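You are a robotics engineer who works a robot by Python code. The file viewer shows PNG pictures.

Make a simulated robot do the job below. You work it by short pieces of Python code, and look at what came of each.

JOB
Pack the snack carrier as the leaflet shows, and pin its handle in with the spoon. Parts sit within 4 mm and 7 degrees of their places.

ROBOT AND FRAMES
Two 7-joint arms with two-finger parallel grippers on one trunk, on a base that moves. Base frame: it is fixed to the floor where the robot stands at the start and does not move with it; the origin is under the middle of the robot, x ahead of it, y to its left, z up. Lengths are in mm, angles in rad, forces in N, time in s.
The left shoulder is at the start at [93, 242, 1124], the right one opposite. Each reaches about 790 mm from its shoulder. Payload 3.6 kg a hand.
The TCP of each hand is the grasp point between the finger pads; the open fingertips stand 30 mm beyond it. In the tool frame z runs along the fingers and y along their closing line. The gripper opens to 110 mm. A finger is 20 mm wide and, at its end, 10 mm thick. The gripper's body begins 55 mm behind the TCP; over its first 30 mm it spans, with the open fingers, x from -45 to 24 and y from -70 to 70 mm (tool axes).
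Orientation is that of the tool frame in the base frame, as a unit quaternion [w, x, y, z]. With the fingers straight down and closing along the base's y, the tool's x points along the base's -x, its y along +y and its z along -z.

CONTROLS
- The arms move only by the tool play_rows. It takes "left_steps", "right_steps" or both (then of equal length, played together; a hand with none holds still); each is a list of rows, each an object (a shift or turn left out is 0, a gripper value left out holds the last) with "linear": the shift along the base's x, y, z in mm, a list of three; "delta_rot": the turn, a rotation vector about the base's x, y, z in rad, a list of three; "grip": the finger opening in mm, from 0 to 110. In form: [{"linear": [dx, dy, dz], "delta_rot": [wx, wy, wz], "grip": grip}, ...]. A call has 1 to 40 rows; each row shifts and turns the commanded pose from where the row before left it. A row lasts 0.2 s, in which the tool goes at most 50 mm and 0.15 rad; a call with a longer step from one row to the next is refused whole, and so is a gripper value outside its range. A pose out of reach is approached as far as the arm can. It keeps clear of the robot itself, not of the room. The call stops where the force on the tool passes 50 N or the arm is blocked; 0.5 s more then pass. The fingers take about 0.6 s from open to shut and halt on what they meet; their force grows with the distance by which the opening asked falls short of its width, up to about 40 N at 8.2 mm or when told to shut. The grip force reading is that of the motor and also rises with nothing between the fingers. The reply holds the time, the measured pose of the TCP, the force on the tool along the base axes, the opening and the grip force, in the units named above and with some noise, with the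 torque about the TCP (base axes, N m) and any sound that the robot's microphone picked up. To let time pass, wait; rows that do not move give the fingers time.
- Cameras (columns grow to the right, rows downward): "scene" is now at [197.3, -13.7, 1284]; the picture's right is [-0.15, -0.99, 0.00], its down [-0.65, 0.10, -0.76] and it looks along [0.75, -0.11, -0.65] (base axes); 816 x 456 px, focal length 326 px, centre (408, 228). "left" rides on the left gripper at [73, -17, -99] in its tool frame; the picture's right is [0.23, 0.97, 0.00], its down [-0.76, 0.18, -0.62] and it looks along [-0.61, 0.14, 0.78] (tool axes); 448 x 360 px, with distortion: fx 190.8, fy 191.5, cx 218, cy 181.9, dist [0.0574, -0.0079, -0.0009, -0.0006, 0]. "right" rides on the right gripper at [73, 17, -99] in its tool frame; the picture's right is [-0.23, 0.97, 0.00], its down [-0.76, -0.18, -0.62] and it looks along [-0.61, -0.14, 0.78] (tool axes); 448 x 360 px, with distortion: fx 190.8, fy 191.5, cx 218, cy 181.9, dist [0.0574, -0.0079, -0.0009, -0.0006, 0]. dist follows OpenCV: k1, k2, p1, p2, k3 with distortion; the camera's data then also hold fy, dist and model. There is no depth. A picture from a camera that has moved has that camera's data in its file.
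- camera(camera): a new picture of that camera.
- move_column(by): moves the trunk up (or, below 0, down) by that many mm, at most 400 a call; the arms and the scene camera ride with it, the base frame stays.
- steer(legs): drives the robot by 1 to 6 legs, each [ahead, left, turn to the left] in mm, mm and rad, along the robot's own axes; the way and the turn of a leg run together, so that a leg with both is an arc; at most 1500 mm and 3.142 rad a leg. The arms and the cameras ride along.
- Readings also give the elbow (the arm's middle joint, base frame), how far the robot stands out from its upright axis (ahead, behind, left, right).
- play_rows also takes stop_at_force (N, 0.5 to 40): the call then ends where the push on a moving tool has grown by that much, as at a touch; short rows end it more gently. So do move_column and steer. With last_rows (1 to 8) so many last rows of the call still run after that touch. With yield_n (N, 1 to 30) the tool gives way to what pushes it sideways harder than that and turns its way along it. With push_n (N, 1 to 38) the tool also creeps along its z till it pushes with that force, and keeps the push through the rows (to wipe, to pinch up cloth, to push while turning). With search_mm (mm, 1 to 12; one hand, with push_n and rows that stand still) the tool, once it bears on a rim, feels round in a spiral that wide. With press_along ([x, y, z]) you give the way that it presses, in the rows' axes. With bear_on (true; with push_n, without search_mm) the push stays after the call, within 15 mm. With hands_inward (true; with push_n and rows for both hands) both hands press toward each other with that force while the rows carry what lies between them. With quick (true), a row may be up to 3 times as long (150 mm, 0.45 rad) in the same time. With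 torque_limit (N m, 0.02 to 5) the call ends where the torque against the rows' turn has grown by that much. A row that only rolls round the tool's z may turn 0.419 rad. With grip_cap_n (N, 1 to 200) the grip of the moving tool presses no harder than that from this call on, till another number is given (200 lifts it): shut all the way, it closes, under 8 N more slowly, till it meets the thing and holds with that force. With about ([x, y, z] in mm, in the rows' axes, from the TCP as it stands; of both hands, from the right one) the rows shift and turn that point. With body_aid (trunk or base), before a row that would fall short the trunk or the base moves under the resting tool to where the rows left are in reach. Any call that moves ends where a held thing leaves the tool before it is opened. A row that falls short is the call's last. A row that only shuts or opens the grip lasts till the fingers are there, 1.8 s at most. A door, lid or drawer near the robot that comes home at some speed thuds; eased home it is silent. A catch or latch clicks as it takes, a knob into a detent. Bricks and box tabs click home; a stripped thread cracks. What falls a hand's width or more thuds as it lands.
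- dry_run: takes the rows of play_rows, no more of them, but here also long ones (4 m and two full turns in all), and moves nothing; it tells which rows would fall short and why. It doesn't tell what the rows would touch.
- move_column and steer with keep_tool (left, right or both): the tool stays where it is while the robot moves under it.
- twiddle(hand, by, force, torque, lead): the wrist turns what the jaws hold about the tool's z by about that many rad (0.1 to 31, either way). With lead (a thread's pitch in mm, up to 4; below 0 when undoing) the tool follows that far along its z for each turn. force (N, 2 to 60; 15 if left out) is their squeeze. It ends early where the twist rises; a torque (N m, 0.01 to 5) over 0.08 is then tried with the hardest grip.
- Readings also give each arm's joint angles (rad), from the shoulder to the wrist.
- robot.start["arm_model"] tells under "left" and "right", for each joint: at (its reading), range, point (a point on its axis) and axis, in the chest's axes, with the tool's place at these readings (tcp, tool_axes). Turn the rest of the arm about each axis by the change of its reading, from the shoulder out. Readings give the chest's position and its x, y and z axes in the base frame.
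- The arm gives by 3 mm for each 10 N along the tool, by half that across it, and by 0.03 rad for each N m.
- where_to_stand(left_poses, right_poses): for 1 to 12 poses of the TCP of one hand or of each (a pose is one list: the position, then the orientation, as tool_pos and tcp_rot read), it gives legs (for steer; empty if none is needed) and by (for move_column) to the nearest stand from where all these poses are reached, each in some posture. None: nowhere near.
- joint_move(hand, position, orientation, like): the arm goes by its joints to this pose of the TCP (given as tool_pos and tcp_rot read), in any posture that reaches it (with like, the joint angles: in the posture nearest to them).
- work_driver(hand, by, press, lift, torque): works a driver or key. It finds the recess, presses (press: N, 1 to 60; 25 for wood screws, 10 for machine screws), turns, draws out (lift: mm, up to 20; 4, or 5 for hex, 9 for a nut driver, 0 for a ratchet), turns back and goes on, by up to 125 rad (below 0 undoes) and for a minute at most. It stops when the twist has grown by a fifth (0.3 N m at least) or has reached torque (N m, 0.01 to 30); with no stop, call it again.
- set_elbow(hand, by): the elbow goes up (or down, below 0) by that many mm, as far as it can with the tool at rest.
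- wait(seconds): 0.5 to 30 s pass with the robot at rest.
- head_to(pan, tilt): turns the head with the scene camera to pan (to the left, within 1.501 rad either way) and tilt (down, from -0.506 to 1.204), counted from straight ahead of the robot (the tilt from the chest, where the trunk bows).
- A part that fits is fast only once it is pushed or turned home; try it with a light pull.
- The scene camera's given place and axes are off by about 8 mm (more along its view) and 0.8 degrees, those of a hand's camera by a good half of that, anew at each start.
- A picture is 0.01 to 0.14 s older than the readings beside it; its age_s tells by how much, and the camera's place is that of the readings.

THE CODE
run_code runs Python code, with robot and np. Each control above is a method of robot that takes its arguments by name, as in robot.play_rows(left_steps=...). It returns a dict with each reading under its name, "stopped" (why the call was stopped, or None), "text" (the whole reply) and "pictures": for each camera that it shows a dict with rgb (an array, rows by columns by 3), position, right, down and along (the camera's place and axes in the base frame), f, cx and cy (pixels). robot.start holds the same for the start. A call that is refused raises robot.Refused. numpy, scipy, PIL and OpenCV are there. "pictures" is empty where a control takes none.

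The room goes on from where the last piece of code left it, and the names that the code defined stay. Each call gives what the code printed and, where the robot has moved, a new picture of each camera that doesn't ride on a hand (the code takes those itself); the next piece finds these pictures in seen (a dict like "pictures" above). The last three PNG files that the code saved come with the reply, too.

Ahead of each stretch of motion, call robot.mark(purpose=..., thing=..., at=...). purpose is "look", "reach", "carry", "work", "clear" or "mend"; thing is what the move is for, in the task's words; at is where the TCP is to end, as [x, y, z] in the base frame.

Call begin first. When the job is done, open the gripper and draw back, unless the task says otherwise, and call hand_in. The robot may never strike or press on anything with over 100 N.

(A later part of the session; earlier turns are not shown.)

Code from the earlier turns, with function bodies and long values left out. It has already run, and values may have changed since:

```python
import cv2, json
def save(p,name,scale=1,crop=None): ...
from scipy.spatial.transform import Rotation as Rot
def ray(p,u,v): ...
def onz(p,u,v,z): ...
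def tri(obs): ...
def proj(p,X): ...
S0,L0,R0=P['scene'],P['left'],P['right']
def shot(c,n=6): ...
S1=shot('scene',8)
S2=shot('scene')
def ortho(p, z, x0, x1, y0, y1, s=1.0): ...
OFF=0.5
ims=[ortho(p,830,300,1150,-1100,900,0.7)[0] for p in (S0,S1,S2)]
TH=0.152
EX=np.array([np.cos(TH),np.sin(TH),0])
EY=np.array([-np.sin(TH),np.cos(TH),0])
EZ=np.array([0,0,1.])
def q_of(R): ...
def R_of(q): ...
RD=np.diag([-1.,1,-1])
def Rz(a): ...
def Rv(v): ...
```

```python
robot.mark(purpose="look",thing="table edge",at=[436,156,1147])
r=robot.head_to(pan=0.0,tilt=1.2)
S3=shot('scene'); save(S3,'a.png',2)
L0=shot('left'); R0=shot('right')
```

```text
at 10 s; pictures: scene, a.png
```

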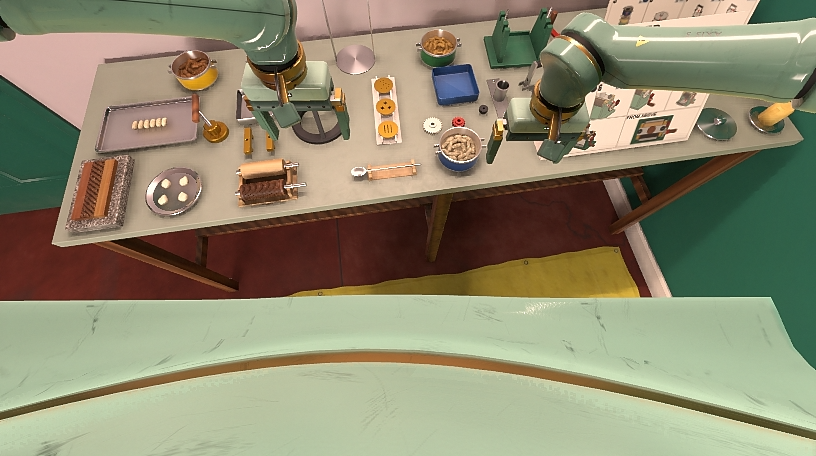

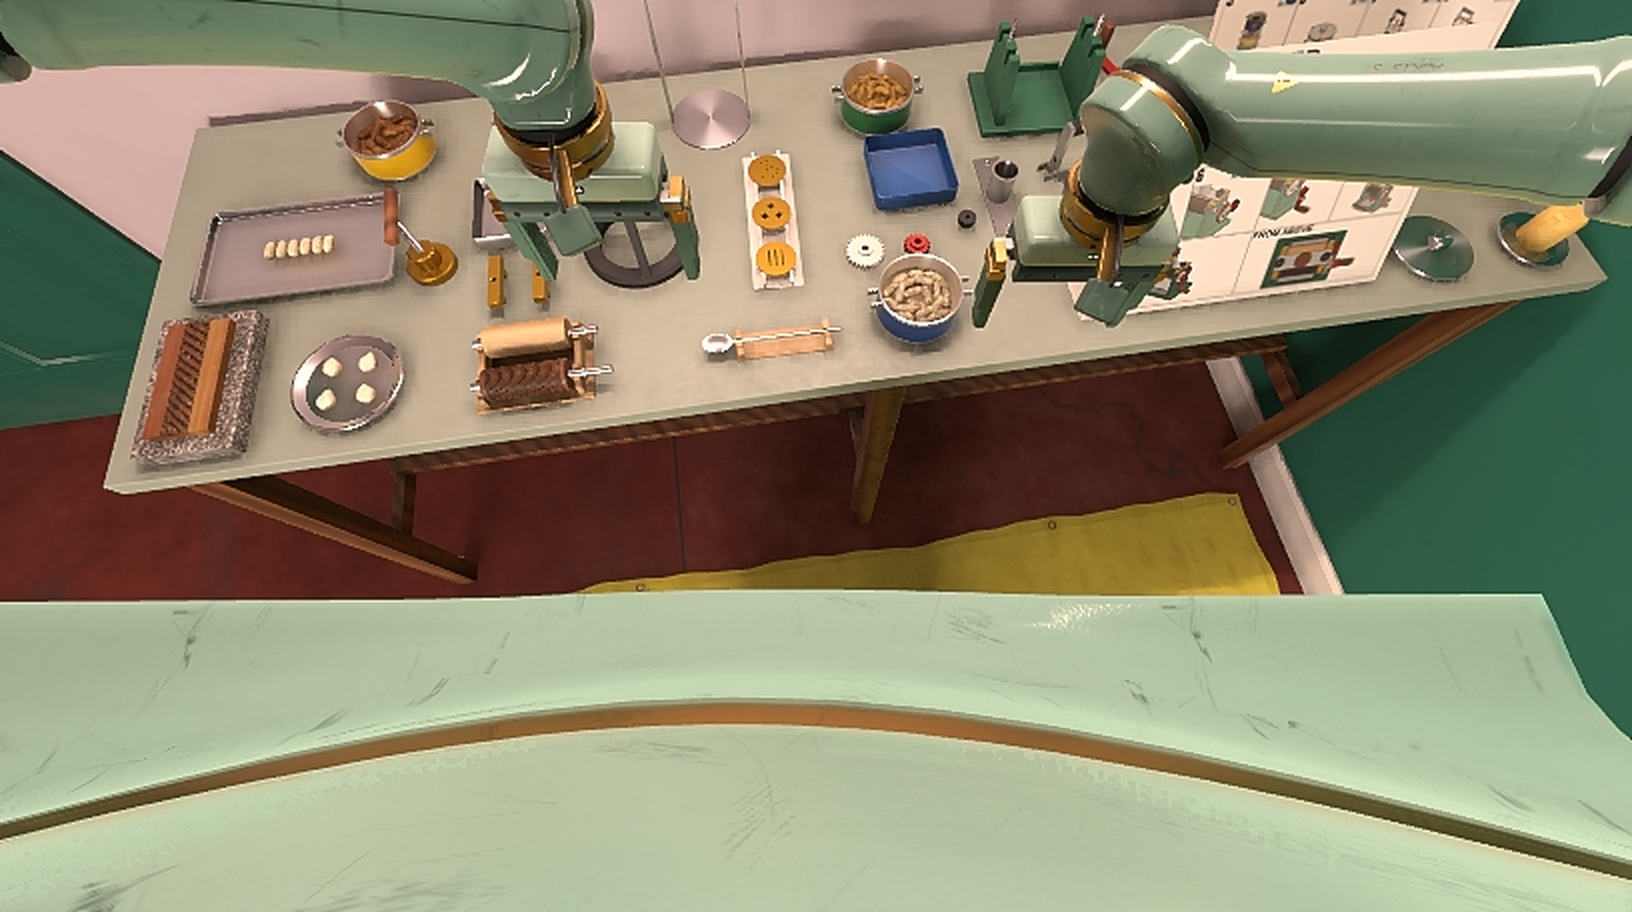

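```python
from scipy.optimize import least_squares
CAL={'scene':np.zeros(6),'left':np.zeros(6),'right':np.zeros(6)}
def tag(p,c): p['cam']=c; return p
for p in (S0,S1,S2,S3): tag(p,'scene')
tag(L0,'left'); tag(R0,'right')
_shot=shot
def shot(c,n=5): return tag(_shot(c,n),c)
def cal(p,par=None):
    par=CAL[p['cam']] if par is None else par
    M=np.stack([p['right'],p['down'],p['along']],1); U,_,Vt=np.linalg.svd(M); M=U@Vt
    q=dict(p); q['position']=p['position']+M@par[3:6]; M=M@Rv(par[:3])
    q['right'],q['down'],q['along']=M[:,0],M[:,1],M[:,2]; return q
# pixel coordinates are continuous: pixel i spans i..i+1
def patch(p,X,h,s):
    im,uv=ortho(cal(p),X[2],X[0]-h,X[0]+h,X[1]-h,X[1]+h,s)
    H,W=p['rgb'].shape[:2]
    ok=(uv[...,0].min()>0)&(uv[...,1].min()>0)&(uv[...,0].max()<W)&(uv[...,1].max()<H)
    im=cv2.GaussianBlur(im.astype(np.float32),(0,0),1.5*s)
    im=im/(im.mean((0,1))+1)
    return im.astype(np.float32),ok
def match(pref,p,X,h=25,m=16,s=1.0):
    a,ok=patch(pref,X,h,s); b,ok2=patch(p,X,h+m,s)
    if not(ok and ok2): return None
    c=cv2.matchTemplate(b,a,cv2.TM_CCOEFF_NORMED); i,j=np.unravel_index(c.argmax(),c.shape)
    if i in(0,c.shape[0]-1) or j in(0,c.shape[1]-1): return None
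    di=(c[i-1,j]-c[i+1,j])/(2*(c[i-1,j]-2*c[i,j]+c[i+1,j])); dj=(c[i,j-1]-c[i,j+1])/(2*(c[i,j-1]-2*c[i,j]+c[i,j+1]))
    Y=np.array(X,float)-np.array([(i+di)/s-m,(j+dj)/s-m,0])
    return proj(cal(p),Y)[0],c[i,j]
o2w=lambda c,r,z:[1150-r/.7,900-c/.7,z]
FP=[o2w(*a) for a in [(682,333,835),(733,324,835),(785,293,835),(583,230,840),(589,286,840),(595,341,840),(521,158,826),(543,436,845),(576,377,826),(621,374,826),(194,462,832),(232,490,832),(197,495,832),(126,328,832),(33,577,822),(810,184,830),(825,305,826),(328,368,835),(645,430,835),(565,438,835),(700,275,840),(45,385,835)]]
FP+= [list(onz(S3,u,v,0)) for u,v in [(526,262.5),(616,250.5),(320,293.5),(431,260)]]
FP=np.array(FP); PICS=dict(S0=S0,S1=S1,S2=S2,S3=S3,L0=L0,R0=R0)
def gather(thr=0.8):
    obs=[]
    for k,X in enumerate(FP):
        fl=X[2]<400
        obs.append((k,'S3',proj(cal(S3),X)[0]))
        for n,p in PICS.items():
            if n=='S3':continue
            r=match(S3,p,X,*((60,40,0.5) if fl else (26,16,1.0)))
            if r is not None and r[1]>thr: obs.append((k,n,r[0]))
    return obs
def ba(obs):
    global FP
    cams=list(CAL)
    def res(v):
        C={c:v[6*i:6*i+6] for i,c in enumerate(cams)}; X=v[18:].reshape(-1,3)
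        cp={n:cal(p,C[p['cam']]) for n,p in PICS.items()}
        out=[(proj(cp[n],X[k])[0]-uv)/0.4 for k,n,uv in obs]
        pr=[C['scene'][:3]/0.012,C['scene'][3:]/7,C['left'][:3]/0.008,C['left'][3:]/4,C['right'][:3]/0.008,C['right'][3:]/4,((X-FP)/100).ravel()]
        return np.concatenate(out+pr)
    v0=np.concatenate([CAL[c] for c in cams]+[FP.ravel()])
    s=least_squares(res,v0,loss='soft_l1',x_scale='jac')
    for i,c in enumerate(cams): CAL[c]=s.x[6*i:6*i+6]
    FP=s.x[18:].reshape(-1,3); e=s.fun[:2*len(obs)].reshape(-1,2)*0.4
    return e
for it in range(3):
    obs=gather(); e=ba(obs); print(len(obs),np.sqrt((e**2).mean()),CAL)
for k,X in enumerate(FP): print(k,X.round(1),[(n,round(float(np.linalg.norm(ee)),1)) for (kk,n,uv),ee in zip(obs,e) if kk==k])
```

```text
83 0.09087609309126828 {'scene': array([ 0.003, -0.001,  0.004,  7.505, -5.848,  6.825]), 'left': array([ 0.004, -0.009, -0.008,  6.614, -3.6  , -0.993]), 'right': array([ 0.002, -0.004,  0.003,  0.028,  0.621, -0.989])}
86 0.08370959210304904 {'scene': array([ 0.003, -0.   ,  0.004,  7.505, -5.742,  6.947]), 'left': array([ 0.004, -0.006, -0.003,  5.811, -2.141, -4.468]), 'right': array([ 0.002, -0.004,  0.002, -0.206,  0.657, -0.809])}
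89 0.10384769342906197 {'scene': array([ 0.003, -0.   ,  0.004,  7.547, -5.573,  6.965]), 'left': array([ 0.003, -0.005, -0.002,  5.797, -2.895, -4.873]), 'right': array([ 0.002, -0.004,  0.002, -0.231,  0.586, -0.75 ])}
0 [685.4 -83.  830.8] [('S3', 0.0), ('S0', 0.0), ('S1', 0.1), ('S2', 0.1), ('R0', 0.0)]
1 [ 692.7 -155.3  833. ] [('S3', 0.3), ('S1', 0.2), ('S2', 0.1)]
2 [ 745.6 -231.2  826.3] [('S3', 0.1), ('S0', 0.2), ('S1', 0.1), ('S2', 0.1), ('L0', 0.3)]
3 [835.2  58.8 833.6] [('S3', 0.1), ('S0', 0.1), ('S1', 0.0), ('S2', 0.1)]
4 [754.8  50.  834.4] [('S3', 0.0), ('S0', 0.0), ('S1', 0.0), ('S2', 0.0), ('L0', 0.0)]
5 [675.6  41.7 834.5] [('S3', 0.0), ('S0', 0.0), ('S1', 0.0), ('S2', 0.1), ('L0', 0.1)]
6 [940.4 147.3 819.5] [('S3', 0.0), ('S0', 0.0), ('S1', 0.0), ('S2', 0.1)]
7 [541.6 117.4 836. ] [('S3', 0.0), ('S0', 0.1), ('S2', 0.1), ('L0', 0.2)]
8 [618.   68.4 826.2] [('S3', 0.2), ('S0', 0.1), ('S1', 0.2), ('S2', 0.1), ('L0', 0.2)]
9 [623.9   3.8 827.3] [('S3', 0.1), ('S0', 0.1), ('S1', 0.2), ('S2', 0.0)]
10 [505.9 621.3 822.2] [('S3', 0.1), ('S2', 0.2), ('L0', 0.1)]
11 [465.6 566.6 821.9] [('S3', 0.1), ('S2', 0.1), ('L0', 0.0)]
12 [459.7 617.9 821.1] [('S3', 0.2), ('S2', 0.2), ('L0', 0.0)]
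13 [671.2 685.1 859. ] [('S3', 0.3), ('S2', 0.6), ('L0', 0.2)]
14 [342.5 853.9 813. ] [('S3', 0.1), ('S2', 0.2)]
15 [ 900.6 -266.8  823. ] [('S3', 0.1), ('S0', 0.1), ('S1', 0.1), ('S2', 0.2)]
16 [ 716.9 -284.4  830.4] [('S3', 0.0)]
17 [636.2 420.2 837.5] [('S3', 0.3), ('S0', 0.3), ('S2', 0.2)]
18 [544.4 -29.3 834. ] [('S3', 0.0), ('S0', 0.0), ('S1', 0.0), ('S2', 0.0)]
19 [533.4  84.9 834.1] [('S3', 0.1), ('S0', 0.2), ('S2', 0.0), ('L0', 0.4)]
20 [ 778.6 -110.3  824.8] [('S3', 0.0), ('S0', 0.1), ('S1', 0.1), ('S2', 0.0)]
21 [615.5 830.5 831.2] [('S3', 0.0), ('S2', 0.1)]
22 [ 514.8 -594.7    0.2] [('S3', 0.0), ('R0', 0.0)]
23 [  575.3 -1057.3     1.4] [('S3', 0.1), ('S0', 0.0), ('S1', 0.1), ('R0', 0.1)]
24 [370.1 426.4 -22.7] [('S3', 0.0), ('L0', 0.0)]
25 [ 529.4 -121.6    3.3] [('S3', 0.0)]
at 10 s; pictures: none, as the robot has not moved
```

```python
def view(p,c,z,h=80,s=3,grid=20):
    im,_=ortho(cal(p),z,c[0]-h,c[0]+h,c[1]-h,c[1]+h,s); im=np.ascontiguousarray(im)
    for g in np.arange(-(h//grid)*grid,h+1,grid):
        k=int((h-g)*s)
        cv2.line(im,(k,0),(k,8),(0,255,255),1); cv2.line(im,(0,k),(8,k),(0,255,255),1)
        cv2.putText(im,str(int(c[1]+g)),(k-12,20),0,0.35,(0,0,255)); cv2.putText(im,str(int(c[0]+g)),(10,k+4),0,0.35,(0,0,255))
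    return im
def mosaic(ims,n):
    ims=list(ims)
    H=max(i.shape[0] for i in ims); W=max(i.shape[1] for i in ims)
    ims=[np.pad(i,((0,H-i.shape[0]),(0,W-i.shape[1]),(0,0))) for i in ims]
    while len(ims)%n: ims.append(np.zeros_like(ims[0]))
    return np.vstack([np.hstack(ims[i:i+n]) for i in range(0,len(ims),n)])
save(mosaic([view(p,(590,-140),868) for p in (S0,S1,S2,S3,L0,R0)],3),'a.png')
save(mosaic([view(p,(940,147),819) for p in (S0,S1,S2)]+[view(p,(940,147),1050) for p in (S0,S1,S2)],3),'b.png')
save(mosaic([view(p,(965,-105),868) for p in (S0,S1,S3)]+[view(p,(865,610),868) for p in (S0,S3)]+[view(S0,(900,400),868)],3),'c.png')
```

```text
at 10 s; pictures: a.png, b.png, c.png
```

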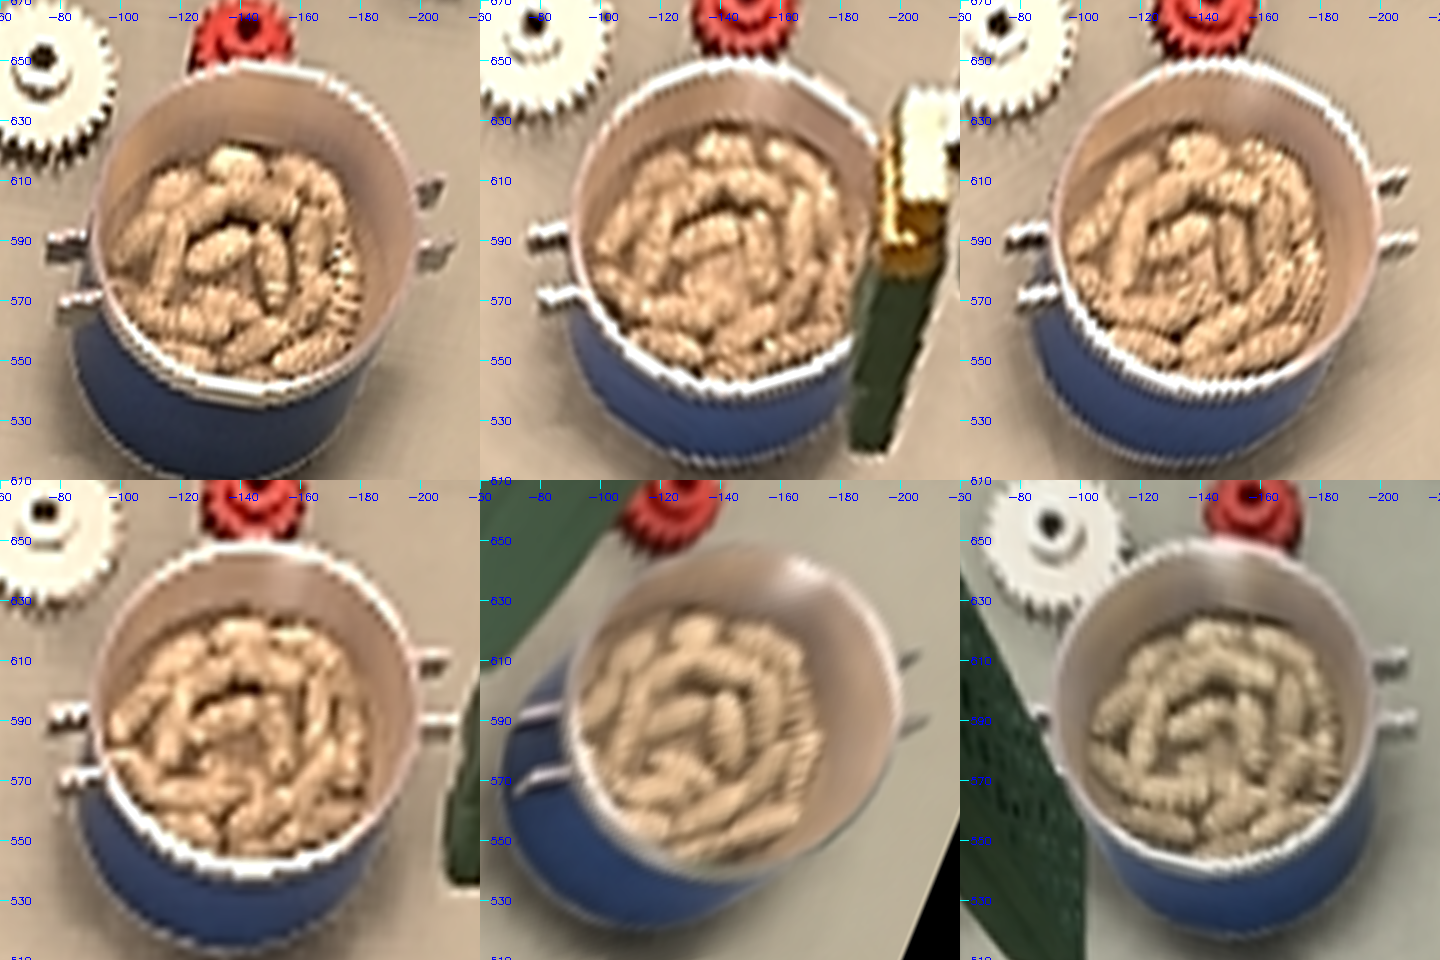

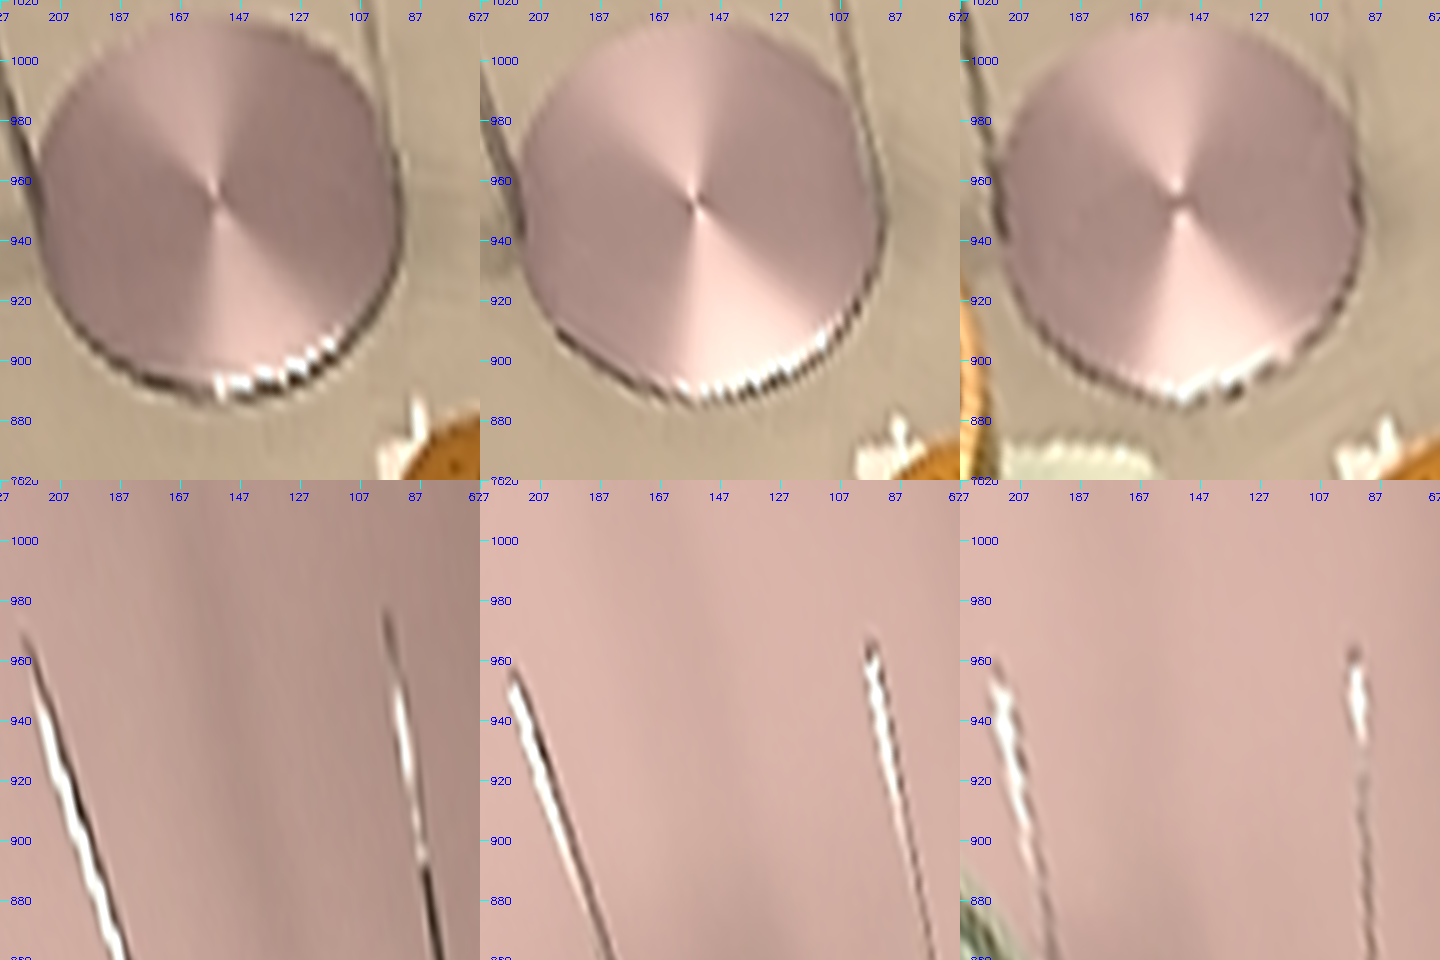

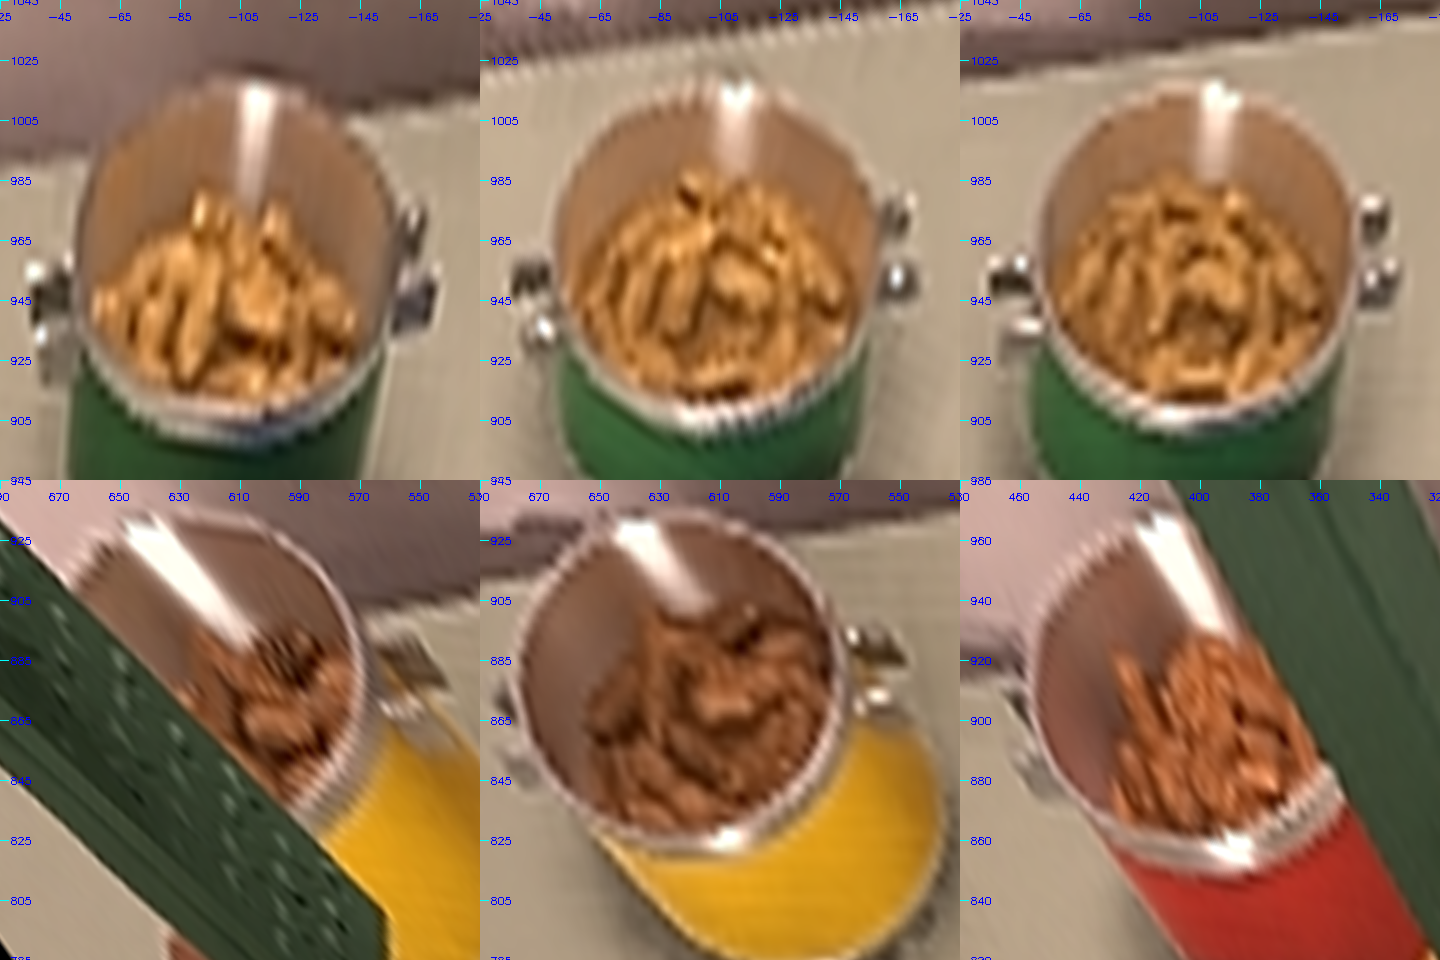

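```python
def W(xt,yt,z): return xt*EX+yt*EY+z*EZ
def T(p): return np.array([np.dot(p,EX),np.dot(p,EY),p[2]])
qL=q_of(Rz(TH-np.pi/2)@RD); qR=q_of(Rz(TH+np.pi/2)@RD)
def wts(L=None,R=None):
    kw={}
    if L: kw['left_poses']=[[float(a) for a in W(*p)]+q for p,q in L]
    if R: kw['right_poses']=[[float(a) for a in W(*p)]+q for p,q in R]
    r=robot.where_to_stand(**kw); return r['text'].replace('\n',' | ')
for xt in (912,964,1020,1080,1150):
    print(xt,wts(L=[((xt,9,1130),qL)]))
print('both',wts(L=[((912,9,1130),qL),((912,9,880),qL),((911,260,876),qL),((911,483,876),qL)],R=[((912,9,1130),qR),((882,-248,876),qR)]))
print('left',wts(L=[((912,9,1130),qL),((912,9,880),qL),((911,260,876),qL),((911,483,876),qL)]))
print('left all',wts(L=[((912,9,1130),qL),((912,9,880),qL),((911,260,876),qL),((882,-248,876),qL)]))
print(S3['position'],[T(onz(cal(S3),u,v,0)) for u,v in [(427,260),(436,261),(238,290),(612,232),(670,295),(620,208)]])
print([T(onz(cal(S3),u,v,816)) for u,v in [(53,243),(400,193),(802,138),(100,64),(400,34)]])
```

```text
912 legs: [[300.0, 75.0, 0.0], [0.0, 0.0, -0.524]] | by: -100.0
964 legs: [[300.0, 75.0, 0.0], [0.0, 0.0, -1.047]] | by: 0.0
1020 legs: [[300.0, 75.0, 0.0], [0.0, 0.0, -1.047]] | by: -100.0
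1080 legs: [[300.0, 75.0, 0.0], [0.0, 0.0, -1.047]] | by: -200.0
1150 legs: None | by: None
both legs: [[375.0, 150.0, 0.0]] | by: -300.0
left legs: [[300.0, 150.0, 0.0], [0.0, 0.0, -0.524]] | by: -300.0
left all legs: [[300.0, 75.0, 0.0], [0.0, 0.0, -1.047]] | by: -300.0
[  75.6   -0.1 1580.2] [array([ 508.969, -180.958,    0.   ]), array([ 496.817, -224.465,    0.   ]), array([504.678, 749.364,  -0.   ]), array([  506.268, -1151.422,     0.   ]), array([  154.662, -1302.339,    -0.   ]), array([  629.532, -1245.624,    -0.   ])]
[array([475.035, 805.99 , 816.   ]), array([477.128, -60.118, 816.   ]), array([  470.78, -1198.85,   816.  ]), array([1073.81 ,  801.424,  816.   ]), array([1054.819, -146.284,  816.   ])]
at 10 s; pictures: scene
```

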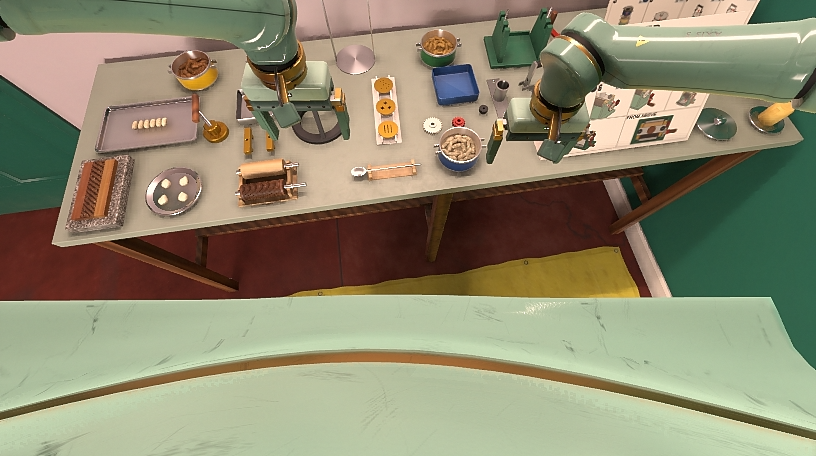

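```python
for yc in (100,200,300,400):
  for xt in (930,970,1010,1050):
    print(yc,xt,wts(L=[((xt,yc+242,950),qL)],R=[((xt,yc-242,950),qR)]))
AM=robot.start['arm_model']
def fk(hand,q,allp=False):
    m=AM[hand]; R=np.eye(3); t=np.zeros(3); pts=[]
    for i in range(7):
        a=np.array(m['axis'][i]); a=a/np.linalg.norm(a); p=np.array(m['point'][i]); pts.append(R@p+t)
        th=q[i]-m['at'][i]; K=np.array([[0,-a[2],a[1]],[a[2],0,-a[0]],[-a[1],a[0],0]])
        Ri=np.eye(3)+np.sin(th)*K+(1-np.cos(th))*K@K
        t=t+R@(p-Ri@p); R=R@Ri
    pos=R@np.array(m['tcp'])+t; Rt=R@np.array(m['tool_axes']).T
    return (pos,Rt,np.array(pts)) if allp else (pos,Rt)
st=robot.camera(camera='left'); print(st.keys())
C=np.array(st['chest axes']).T; c0=np.array(st['chest position'])
for h in('left','right'):
    p,R=fk(h,st[h+'_joint angles']); print(C@p+c0,st[h+'_tool_pos'],C@R)
```

```text
100 930 legs: [[375.0, 150.0, 0.0]] | by: -300.0
100 970 legs: [[375.0, 150.0, 0.0], [0.0, 0.0, 0.262]] | by: -300.0
100 1010 legs: [[375.0, 150.0, 0.0]] | by: -300.0
100 1050 legs: None | by: None
200 930 legs: [[375.0, 150.0, 0.0], [0.0, 0.0, 0.262]] | by: -300.0
200 970 legs: [[375.0, 150.0, 0.0], [0.0, 0.0, 0.262]] | by: -300.0
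200 1010 legs: [[375.0, 150.0, 0.0], [0.0, 0.0, 0.262]] | by: -300.0
200 1050 legs: None | by: None
300 930 legs: [[375.0, 150.0, 0.0], [0.0, 0.0, 0.262]] | by: -300.0
300 970 legs: [[300.0, 450.0, 0.0]] | by: -300.0
300 1010 legs: None | by: None
300 1050 legs: None | by: None
400 930 legs: [[300.0, 525.0, 0.0]] | by: -300.0
400 970 legs: [[300.0, 525.0, 0.0]] | by: -300.0
400 1010 legs: None | by: None
400 1050 legs: None | by: None
dict_keys(['stopped', 'text', 'taken', 'pictures'])
Traceback (most recent call last):
  File "code13", line 16, in <module>
    C=np.array(st['chest axes']).T; c0=np.array(st['chest position'])
               ~~^^^^^^^^^^^^^^
KeyError: 'chest axes'
at 10 s; pictures: scene
```

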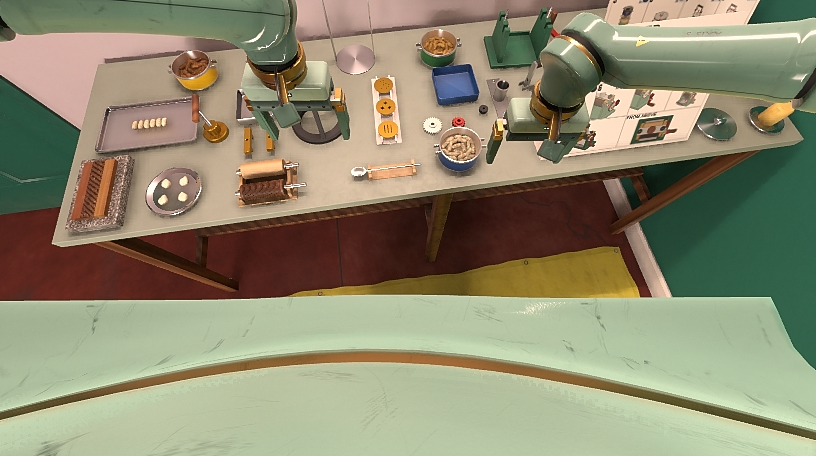

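```python
def show(r,keys=None):
    global st
    st=r
    print('t',r['time_s'],'stopped:',r['stopped'],'| base',r['robot x, y, heading'],'chest',r['chest position'],'bow',round(-r['chest axes'][0][2],3))
    for h in keys or ('left','right'):
        print(' ',h,'T',T(np.array(r[h+'_tool_pos'])).round(1),'rot',Rot.from_matrix(Rz(-TH)@R_of(r[h+'_tcp_rot'])@RD.T).as_rotvec(),'F',r[h+'_contact_force'],'M',r[h+'_wrist_torque'],'w',r[h+'_width'],r[h+'_finger_force'],'\n     q',r[h+'_joint angles'],'elbT',T(np.array(r[h+'_elbow'])).round())
    known=set(robot.start.keys())
    for l in r['text'].split('\n'):
        if l.split(':')[0] not in known: print('  >',l)
def leg_to(xt,yt,hd,frm=None):
    x,y,h=frm or st['robot x, y, heading']; d=W(xt,yt,0)-np.array([x,y,0]); th=hd-h
    v=Rz(-h-th/2)@d/(np.sinc(th/2/np.pi))
    return [float(v[0]),float(v[1]),float(th)]
st=r
robot.mark(purpose="reach",thing="red tin",at=[861,395,876])
show(robot.move_column(by=-300,keep_tool='both'))
robot.head_to(pan=0.2,tilt=0.65)
lg=leg_to(355,85,0.06); print(lg)
show(robot.steer(legs=[lg]))
S4=shot('scene'); L1=shot('left'); R1=shot('right')
save(S4,'a.png',2); save(mosaic([L1['rgb'],R1['rgb']],2),'b.png',2)
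```

```text
t 15.0 stopped: None | base [-2.4, 0.1, -0.0] chest [63.9, -0.5, 1161.1] bow 0.174
  left T [ 455.2   87.3 1149. ] rot [ 0.    0.   -0.15] F [0.2, 0.1, -0.1] M [-0.04, 0.02, 0.05] w 110.0 0.1 
     q [2.403, 0.653, -1.805, 1.861, 2.752, -1.955, 1.794] elbT [ 357.  358. 1312.]
  right T [ 383.2 -280.4 1095.2] rot [ 0.     0.002 -0.152] F [0.0, 0.4, 0.2] M [0.01, 0.02, 0.02] w 109.9 0.0 
     q [2.15, 0.906, -1.625, 2.047, -1.934, 2.084, -2.693] elbT [ 207. -506. 1240.]
[344.46465850431446, 127.41802410165066, 0.06]
t 21.5 stopped: None | base [340.2, 139.8, 0.059] chest [406.2, 149.8, 1161.4] bow 0.177
  left T [ 805.9  202.3 1147.6] rot [-0.002  0.    -0.088] F [0.0, 0.2, 0.4] M [-0.01, 0.0, -0.06] w 110.0 0.1 
     q [2.412, 0.635, -1.803, 1.864, 2.758, -1.951, 1.808] elbT [ 691.  461. 1314.]
  right T [ 758.  -169.1 1094.8] rot [ 0.     0.002 -0.092] F [-0.7, -0.2, 0.2] M [0.01, 0.03, 0.0] w 109.9 0.1 
     q [2.152, 0.929, -1.625, 2.063, -1.934, 2.084, -2.7] elbT [ 590. -411. 1241.]
at 21 s; pictures: scene, a.png, b.png
```

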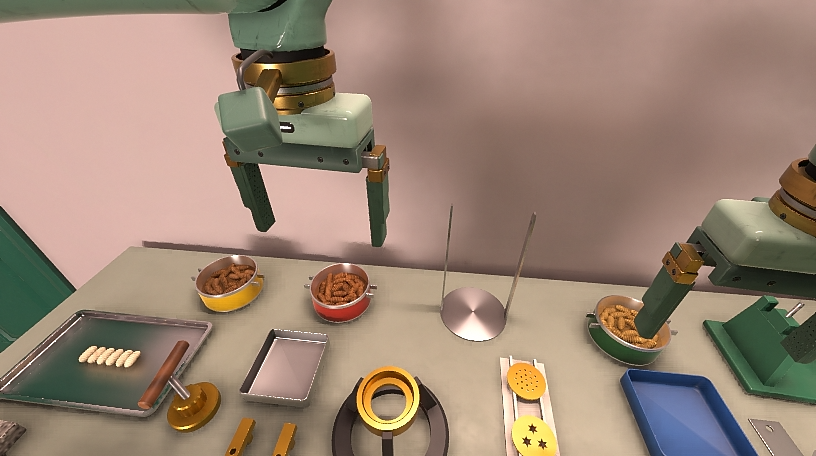

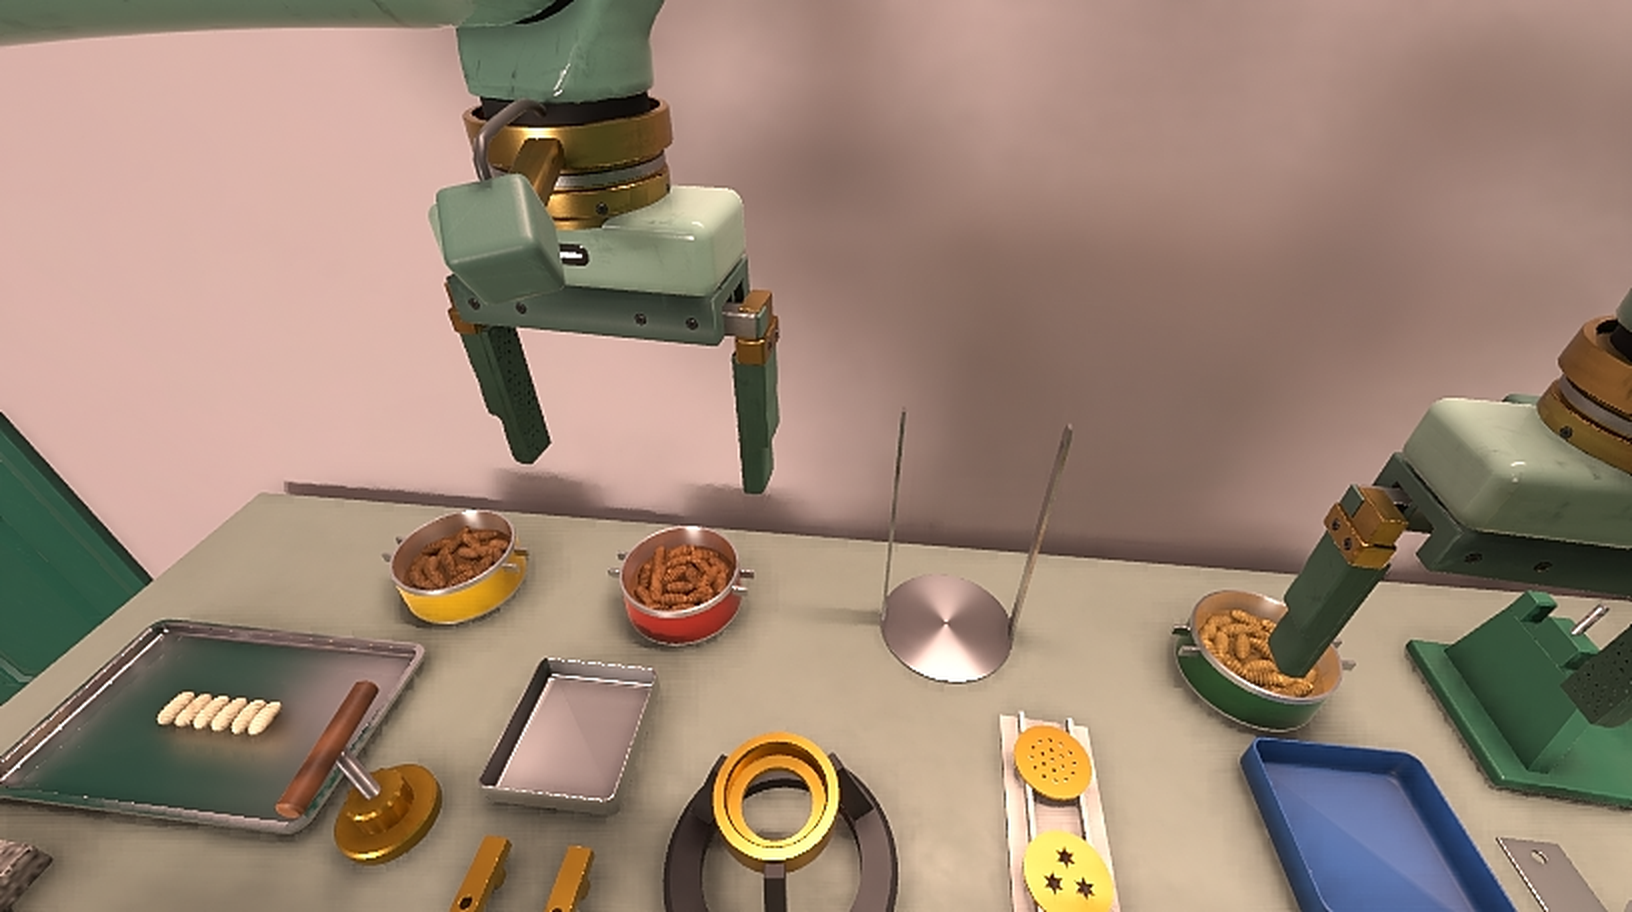

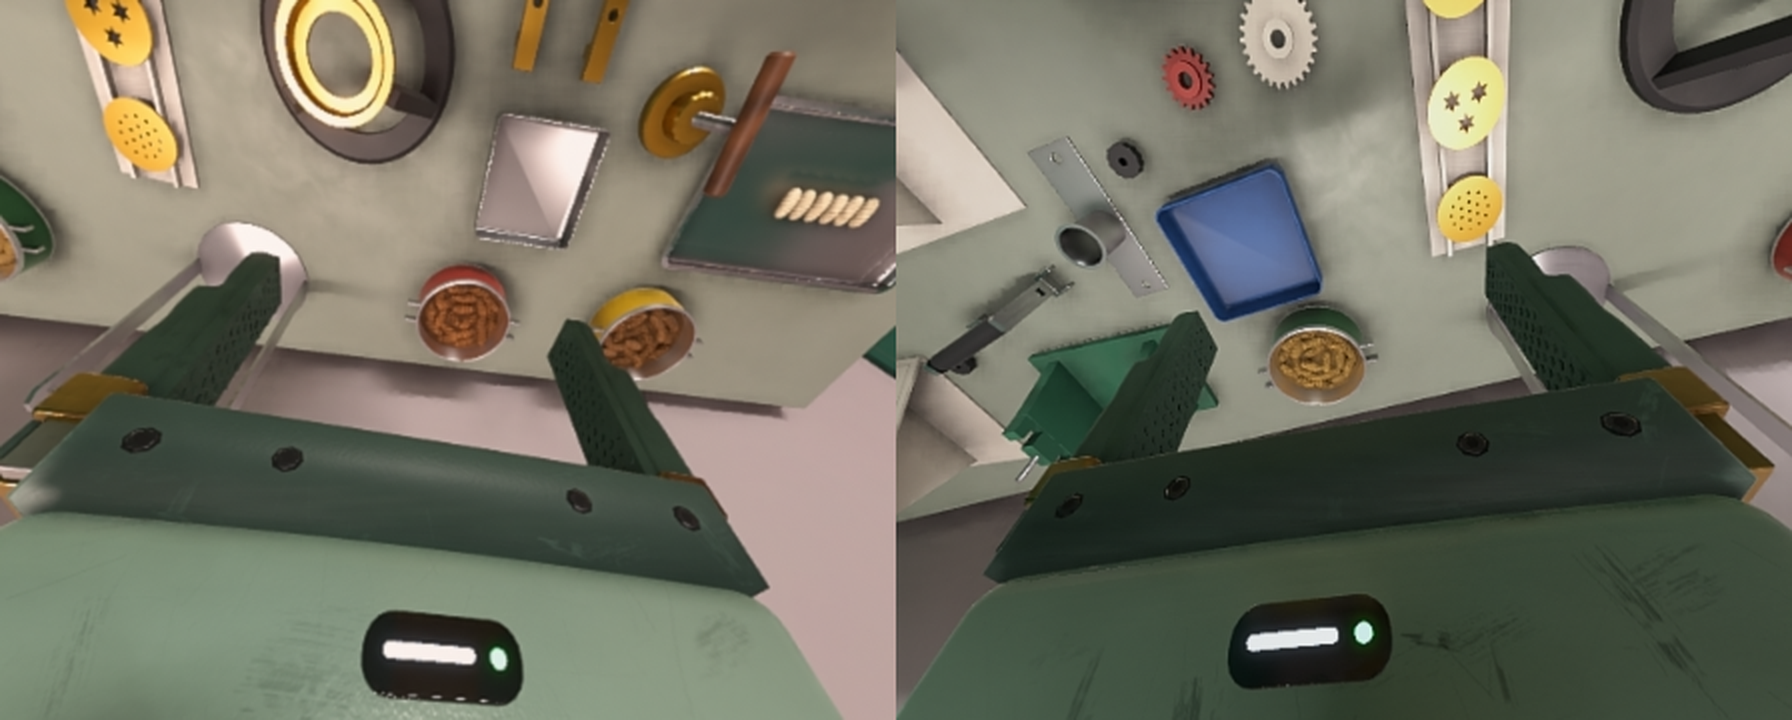

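```python
RT=Rz(-TH)
_calw=cal
def cal(p,par=None):
    q=_calw(p,par)
    for k in('position','right','down','along'): q[k]=RT@q[k]
    return q
FP=FP@RT.T
keep=[k for k in range(len(FP)) if k not in(13,16,24,25,6)]
FP=FP[keep]; REF=['S3']*len(FP)
PICS.update(S4=S4,L1=L1,R1=R1)
def addf(n,u,v,z):
    global FP
    FP=np.vstack([FP,onz(cal(PICS[n]),u,v,z)]); REF.append(n)
for a in [('S4',473,312,819),('S4',92,355,825),('S4',130,359,825),('S4',526,381,834),('S4',510,364,822),('S4',247,425,835),('R1',81,79,820),('R1',126,141,820),('R1',114,80,828),('R1',146,39,830),('R1',285,52,834),('S4',712,325,823),('L1',310,30,830)][:-1]: addf(*a)
def gather(thr=0.85):
    obs=[]
    for k,X in enumerate(FP):
        fl=X[2]<400; pr=PICS[REF[k]]
        o=[(k,REF[k],proj(cal(pr),X)[0])]
        for n,p in PICS.items():
            if n==REF[k]:continue
            r=match(pr,p,X,*((60,30,0.5) if fl else (20,8,1.0)))
            if r is not None and r[1]>thr: o.append((k,n,r[0]))
        obs+=o
    return obs
def recal(n=2,verbose=False):
    for it in range(n):
        obs=gather(); e=ba(obs)
    print(len(obs),np.sqrt((e**2).mean()).round(3),CAL)
    for nm in PICS:
        ee=np.array([x for (k,n,uv),x in zip(obs,e) if n==nm]).reshape(-1,2); print(nm,len(ee),ee.mean(0).round(2) if len(ee) else '',end='; ')
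    if verbose:
        for k,X in enumerate(FP): print(k,X.round(1),[(n,round(float(np.linalg.norm(ee)),1)) for (kk,n,uv),ee in zip(obs,e) if kk==k])
recal(2,True)
def view(p,c,z,h=80,s=3,grid=20,circ=(),pts=()):
    im,_=ortho(cal(p),z,c[0]-h,c[0]+h,c[1]-h,c[1]+h,s); im=np.ascontiguousarray(im)
    for g in np.arange(-(h//grid)*grid,h+1,grid):
        k=int((h-g)*s)
        cv2.line(im,(k,0),(k,8),(0,255,255),1); cv2.line(im,(0,k),(8,k),(0,255,255),1)
        cv2.putText(im,str(int(c[1]+g)),(k-12,20),0,0.35,(0,0,255)); cv2.putText(im,str(int(c[0]+g)),(10,k+4),0,0.35,(0,0,255))
    for r in circ:
        for a in np.arange(0,6.28,0.13): cv2.circle(im,(int(round((h+r*np.cos(a))*s)),int(round((h+r*np.sin(a))*s))),1,(0,255,0),-1)
    cv2.drawMarker(im,(int(h*s),int(h*s)),(0,255,255),0,9)
    return im
save(mosaic([view(p,(963,260),868,circ=[53]) for p in (S0,S4,L1)]+[view(p,(963,483),868,circ=[53]) for p in (S3,S4,L1)],3),'a.png')
save(S4,'b.png',7,(425,195,555,350))
save(mosaic([L1['rgb'][100:230,0:170],R1['rgb'][110:240,278:448]],2),'c.png',5)
```

```text
106 0.181 {'scene': array([ 0.002, -0.001,  0.004,  7.585, -6.528,  6.886]), 'left': array([ 0.007, -0.001, -0.003,  3.699, -0.258, -4.869]), 'right': array([ 0.004, -0.001,  0.001, -1.917,  2.493, -3.102])}
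S0 12 [-0.02  0.16]; S1 14 [-0.03 -0.05]; S2 25 [-0.   -0.03]; S3 25 [0.02 0.  ]; L0 10 [-0.01 -0.05]; R0 3 [ 0.04 -0.15]; S4 9 [ 0.05 -0.15]; L1 2 [0.09 0.18]; R1 6 [-0.02  0.12]; 0 [ 663.9 -185.7  833.2] [('S3', 0.1), ('S0', 0.1), ('S1', 0.1), ('S2', 0.1), ('R0', 0.2)]
1 [ 659.1 -257.9  833.7] [('S3', 0.3), ('S1', 0.2), ('S2', 0.1)]
2 [ 701.3 -340.5  828.5] [('S3', 0.1), ('S0', 0.1), ('S1', 0.1), ('S2', 0.1), ('L0', 0.1)]
3 [835.6 -68.1 833.5] [('S3', 0.1), ('S0', 0.4), ('S1', 0.4), ('S2', 0.3), ('S4', 0.4)]
4 [753.9 -64.6 834.8] [('S3', 0.0), ('S0', 0.0), ('S1', 0.0), ('S2', 0.1), ('L0', 0.1)]
5 [674.1 -61.1 835.4] [('S3', 0.1), ('S0', 0.1), ('S1', 0.1), ('S2', 0.0), ('L0', 0.0)]
6 [554.2  34.1 836. ] [('S3', 0.1), ('S0', 0.2), ('S2', 0.1), ('L0', 0.1)]
7 [621.4 -25.8 824.9] [('S3', 0.2), ('S0', 0.1), ('S1', 0.4), ('S2', 0.2), ('L0', 0.2)]
8 [618.8 -91.6 827.7] [('S3', 0.3), ('S0', 0.2), ('S1', 0.1), ('S2', 0.1)]
9 [591.3 535.  826.4] [('S3', 0.1), ('S2', 0.2), ('L0', 0.1)]
10 [543.6 487.  825.9] [('S3', 0.1), ('S2', 0.2), ('L0', 0.1)]
11 [545.3 537.5 826. ] [('S3', 0.1), ('S2', 0.2), ('L0', 0.1)]
12 [464.6 784.1 820.9] [('S3', 0.1), ('S2', 0.1)]
13 [ 852.  -400.5  819.3] [('S3', 0.3), ('S0', 0.7), ('S1', 0.1), ('S2', 0.2), ('S4', 1.6)]
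14 [694.8 320.  835.5] [('S3', 0.1), ('S2', 0.1)]
15 [ 533.7 -111.1  834.3] [('S3', 0.0), ('S1', 0.1), ('S2', 0.1)]
16 [540.1   3.1 835.2] [('S3', 0.1), ('S0', 0.0), ('S2', 0.0)]
17 [ 753.8 -227.1  824.3] [('S3', 0.0), ('S1', 0.1), ('S2', 0.1)]
18 [734.2 727.9 831.4] [('S3', 0.0), ('S2', 0.0)]
19 [ 418.6 -666.1    0.5] [('S3', 0.1), ('R0', 0.1)]
20 [  409.3 -1132.4     2.2] [('S3', 0.1), ('S0', 0.1), ('S1', 0.1), ('R0', 0.2)]
21 [962.5   8.1 820.6] [('S4', 0.0), ('S2', 0.1), ('S3', 0.0)]
22 [799.4 636.9 829.7] [('S4', 0.0), ('S2', 0.1), ('L0', 0.1)]
23 [799.1 569.3 829.5] [('S4', 0.2), ('S2', 0.0), ('S3', 0.3), ('L0', 0.1), ('L1', 0.2)]
24 [829.1 -63.6 834.3] [('S4', 0.0)]
25 [855.9 -43.6 832.2] [('S4', 0.0), ('S1', 0.0), ('S2', 0.0), ('S3', 0.1)]
26 [723.  327.1 837. ] [('S4', 0.2), ('S2', 0.4), ('L1', 0.2)]
27 [ 681.  -393.3  821.4] [('R1', 0.0)]
28 [ 801.5 -391.4  821.3] [('R1', 0.0)]
29 [ 698.1 -337.3  829.1] [('R1', 0.0)]
30 [ 667.1 -255.5  830.6] [('R1', 0.0)]
31 [748.3 -59.5 835.6] [('R1', 0.0)]
32 [ 977.6 -420.4  826.1] [('S4', 0.6), ('S0', 0.8), ('S1', 0.2), ('S2', 0.2), ('S3', 0.5), ('R1', 0.8)]
at 21 s; pictures: a.png, b.png, c.png
```

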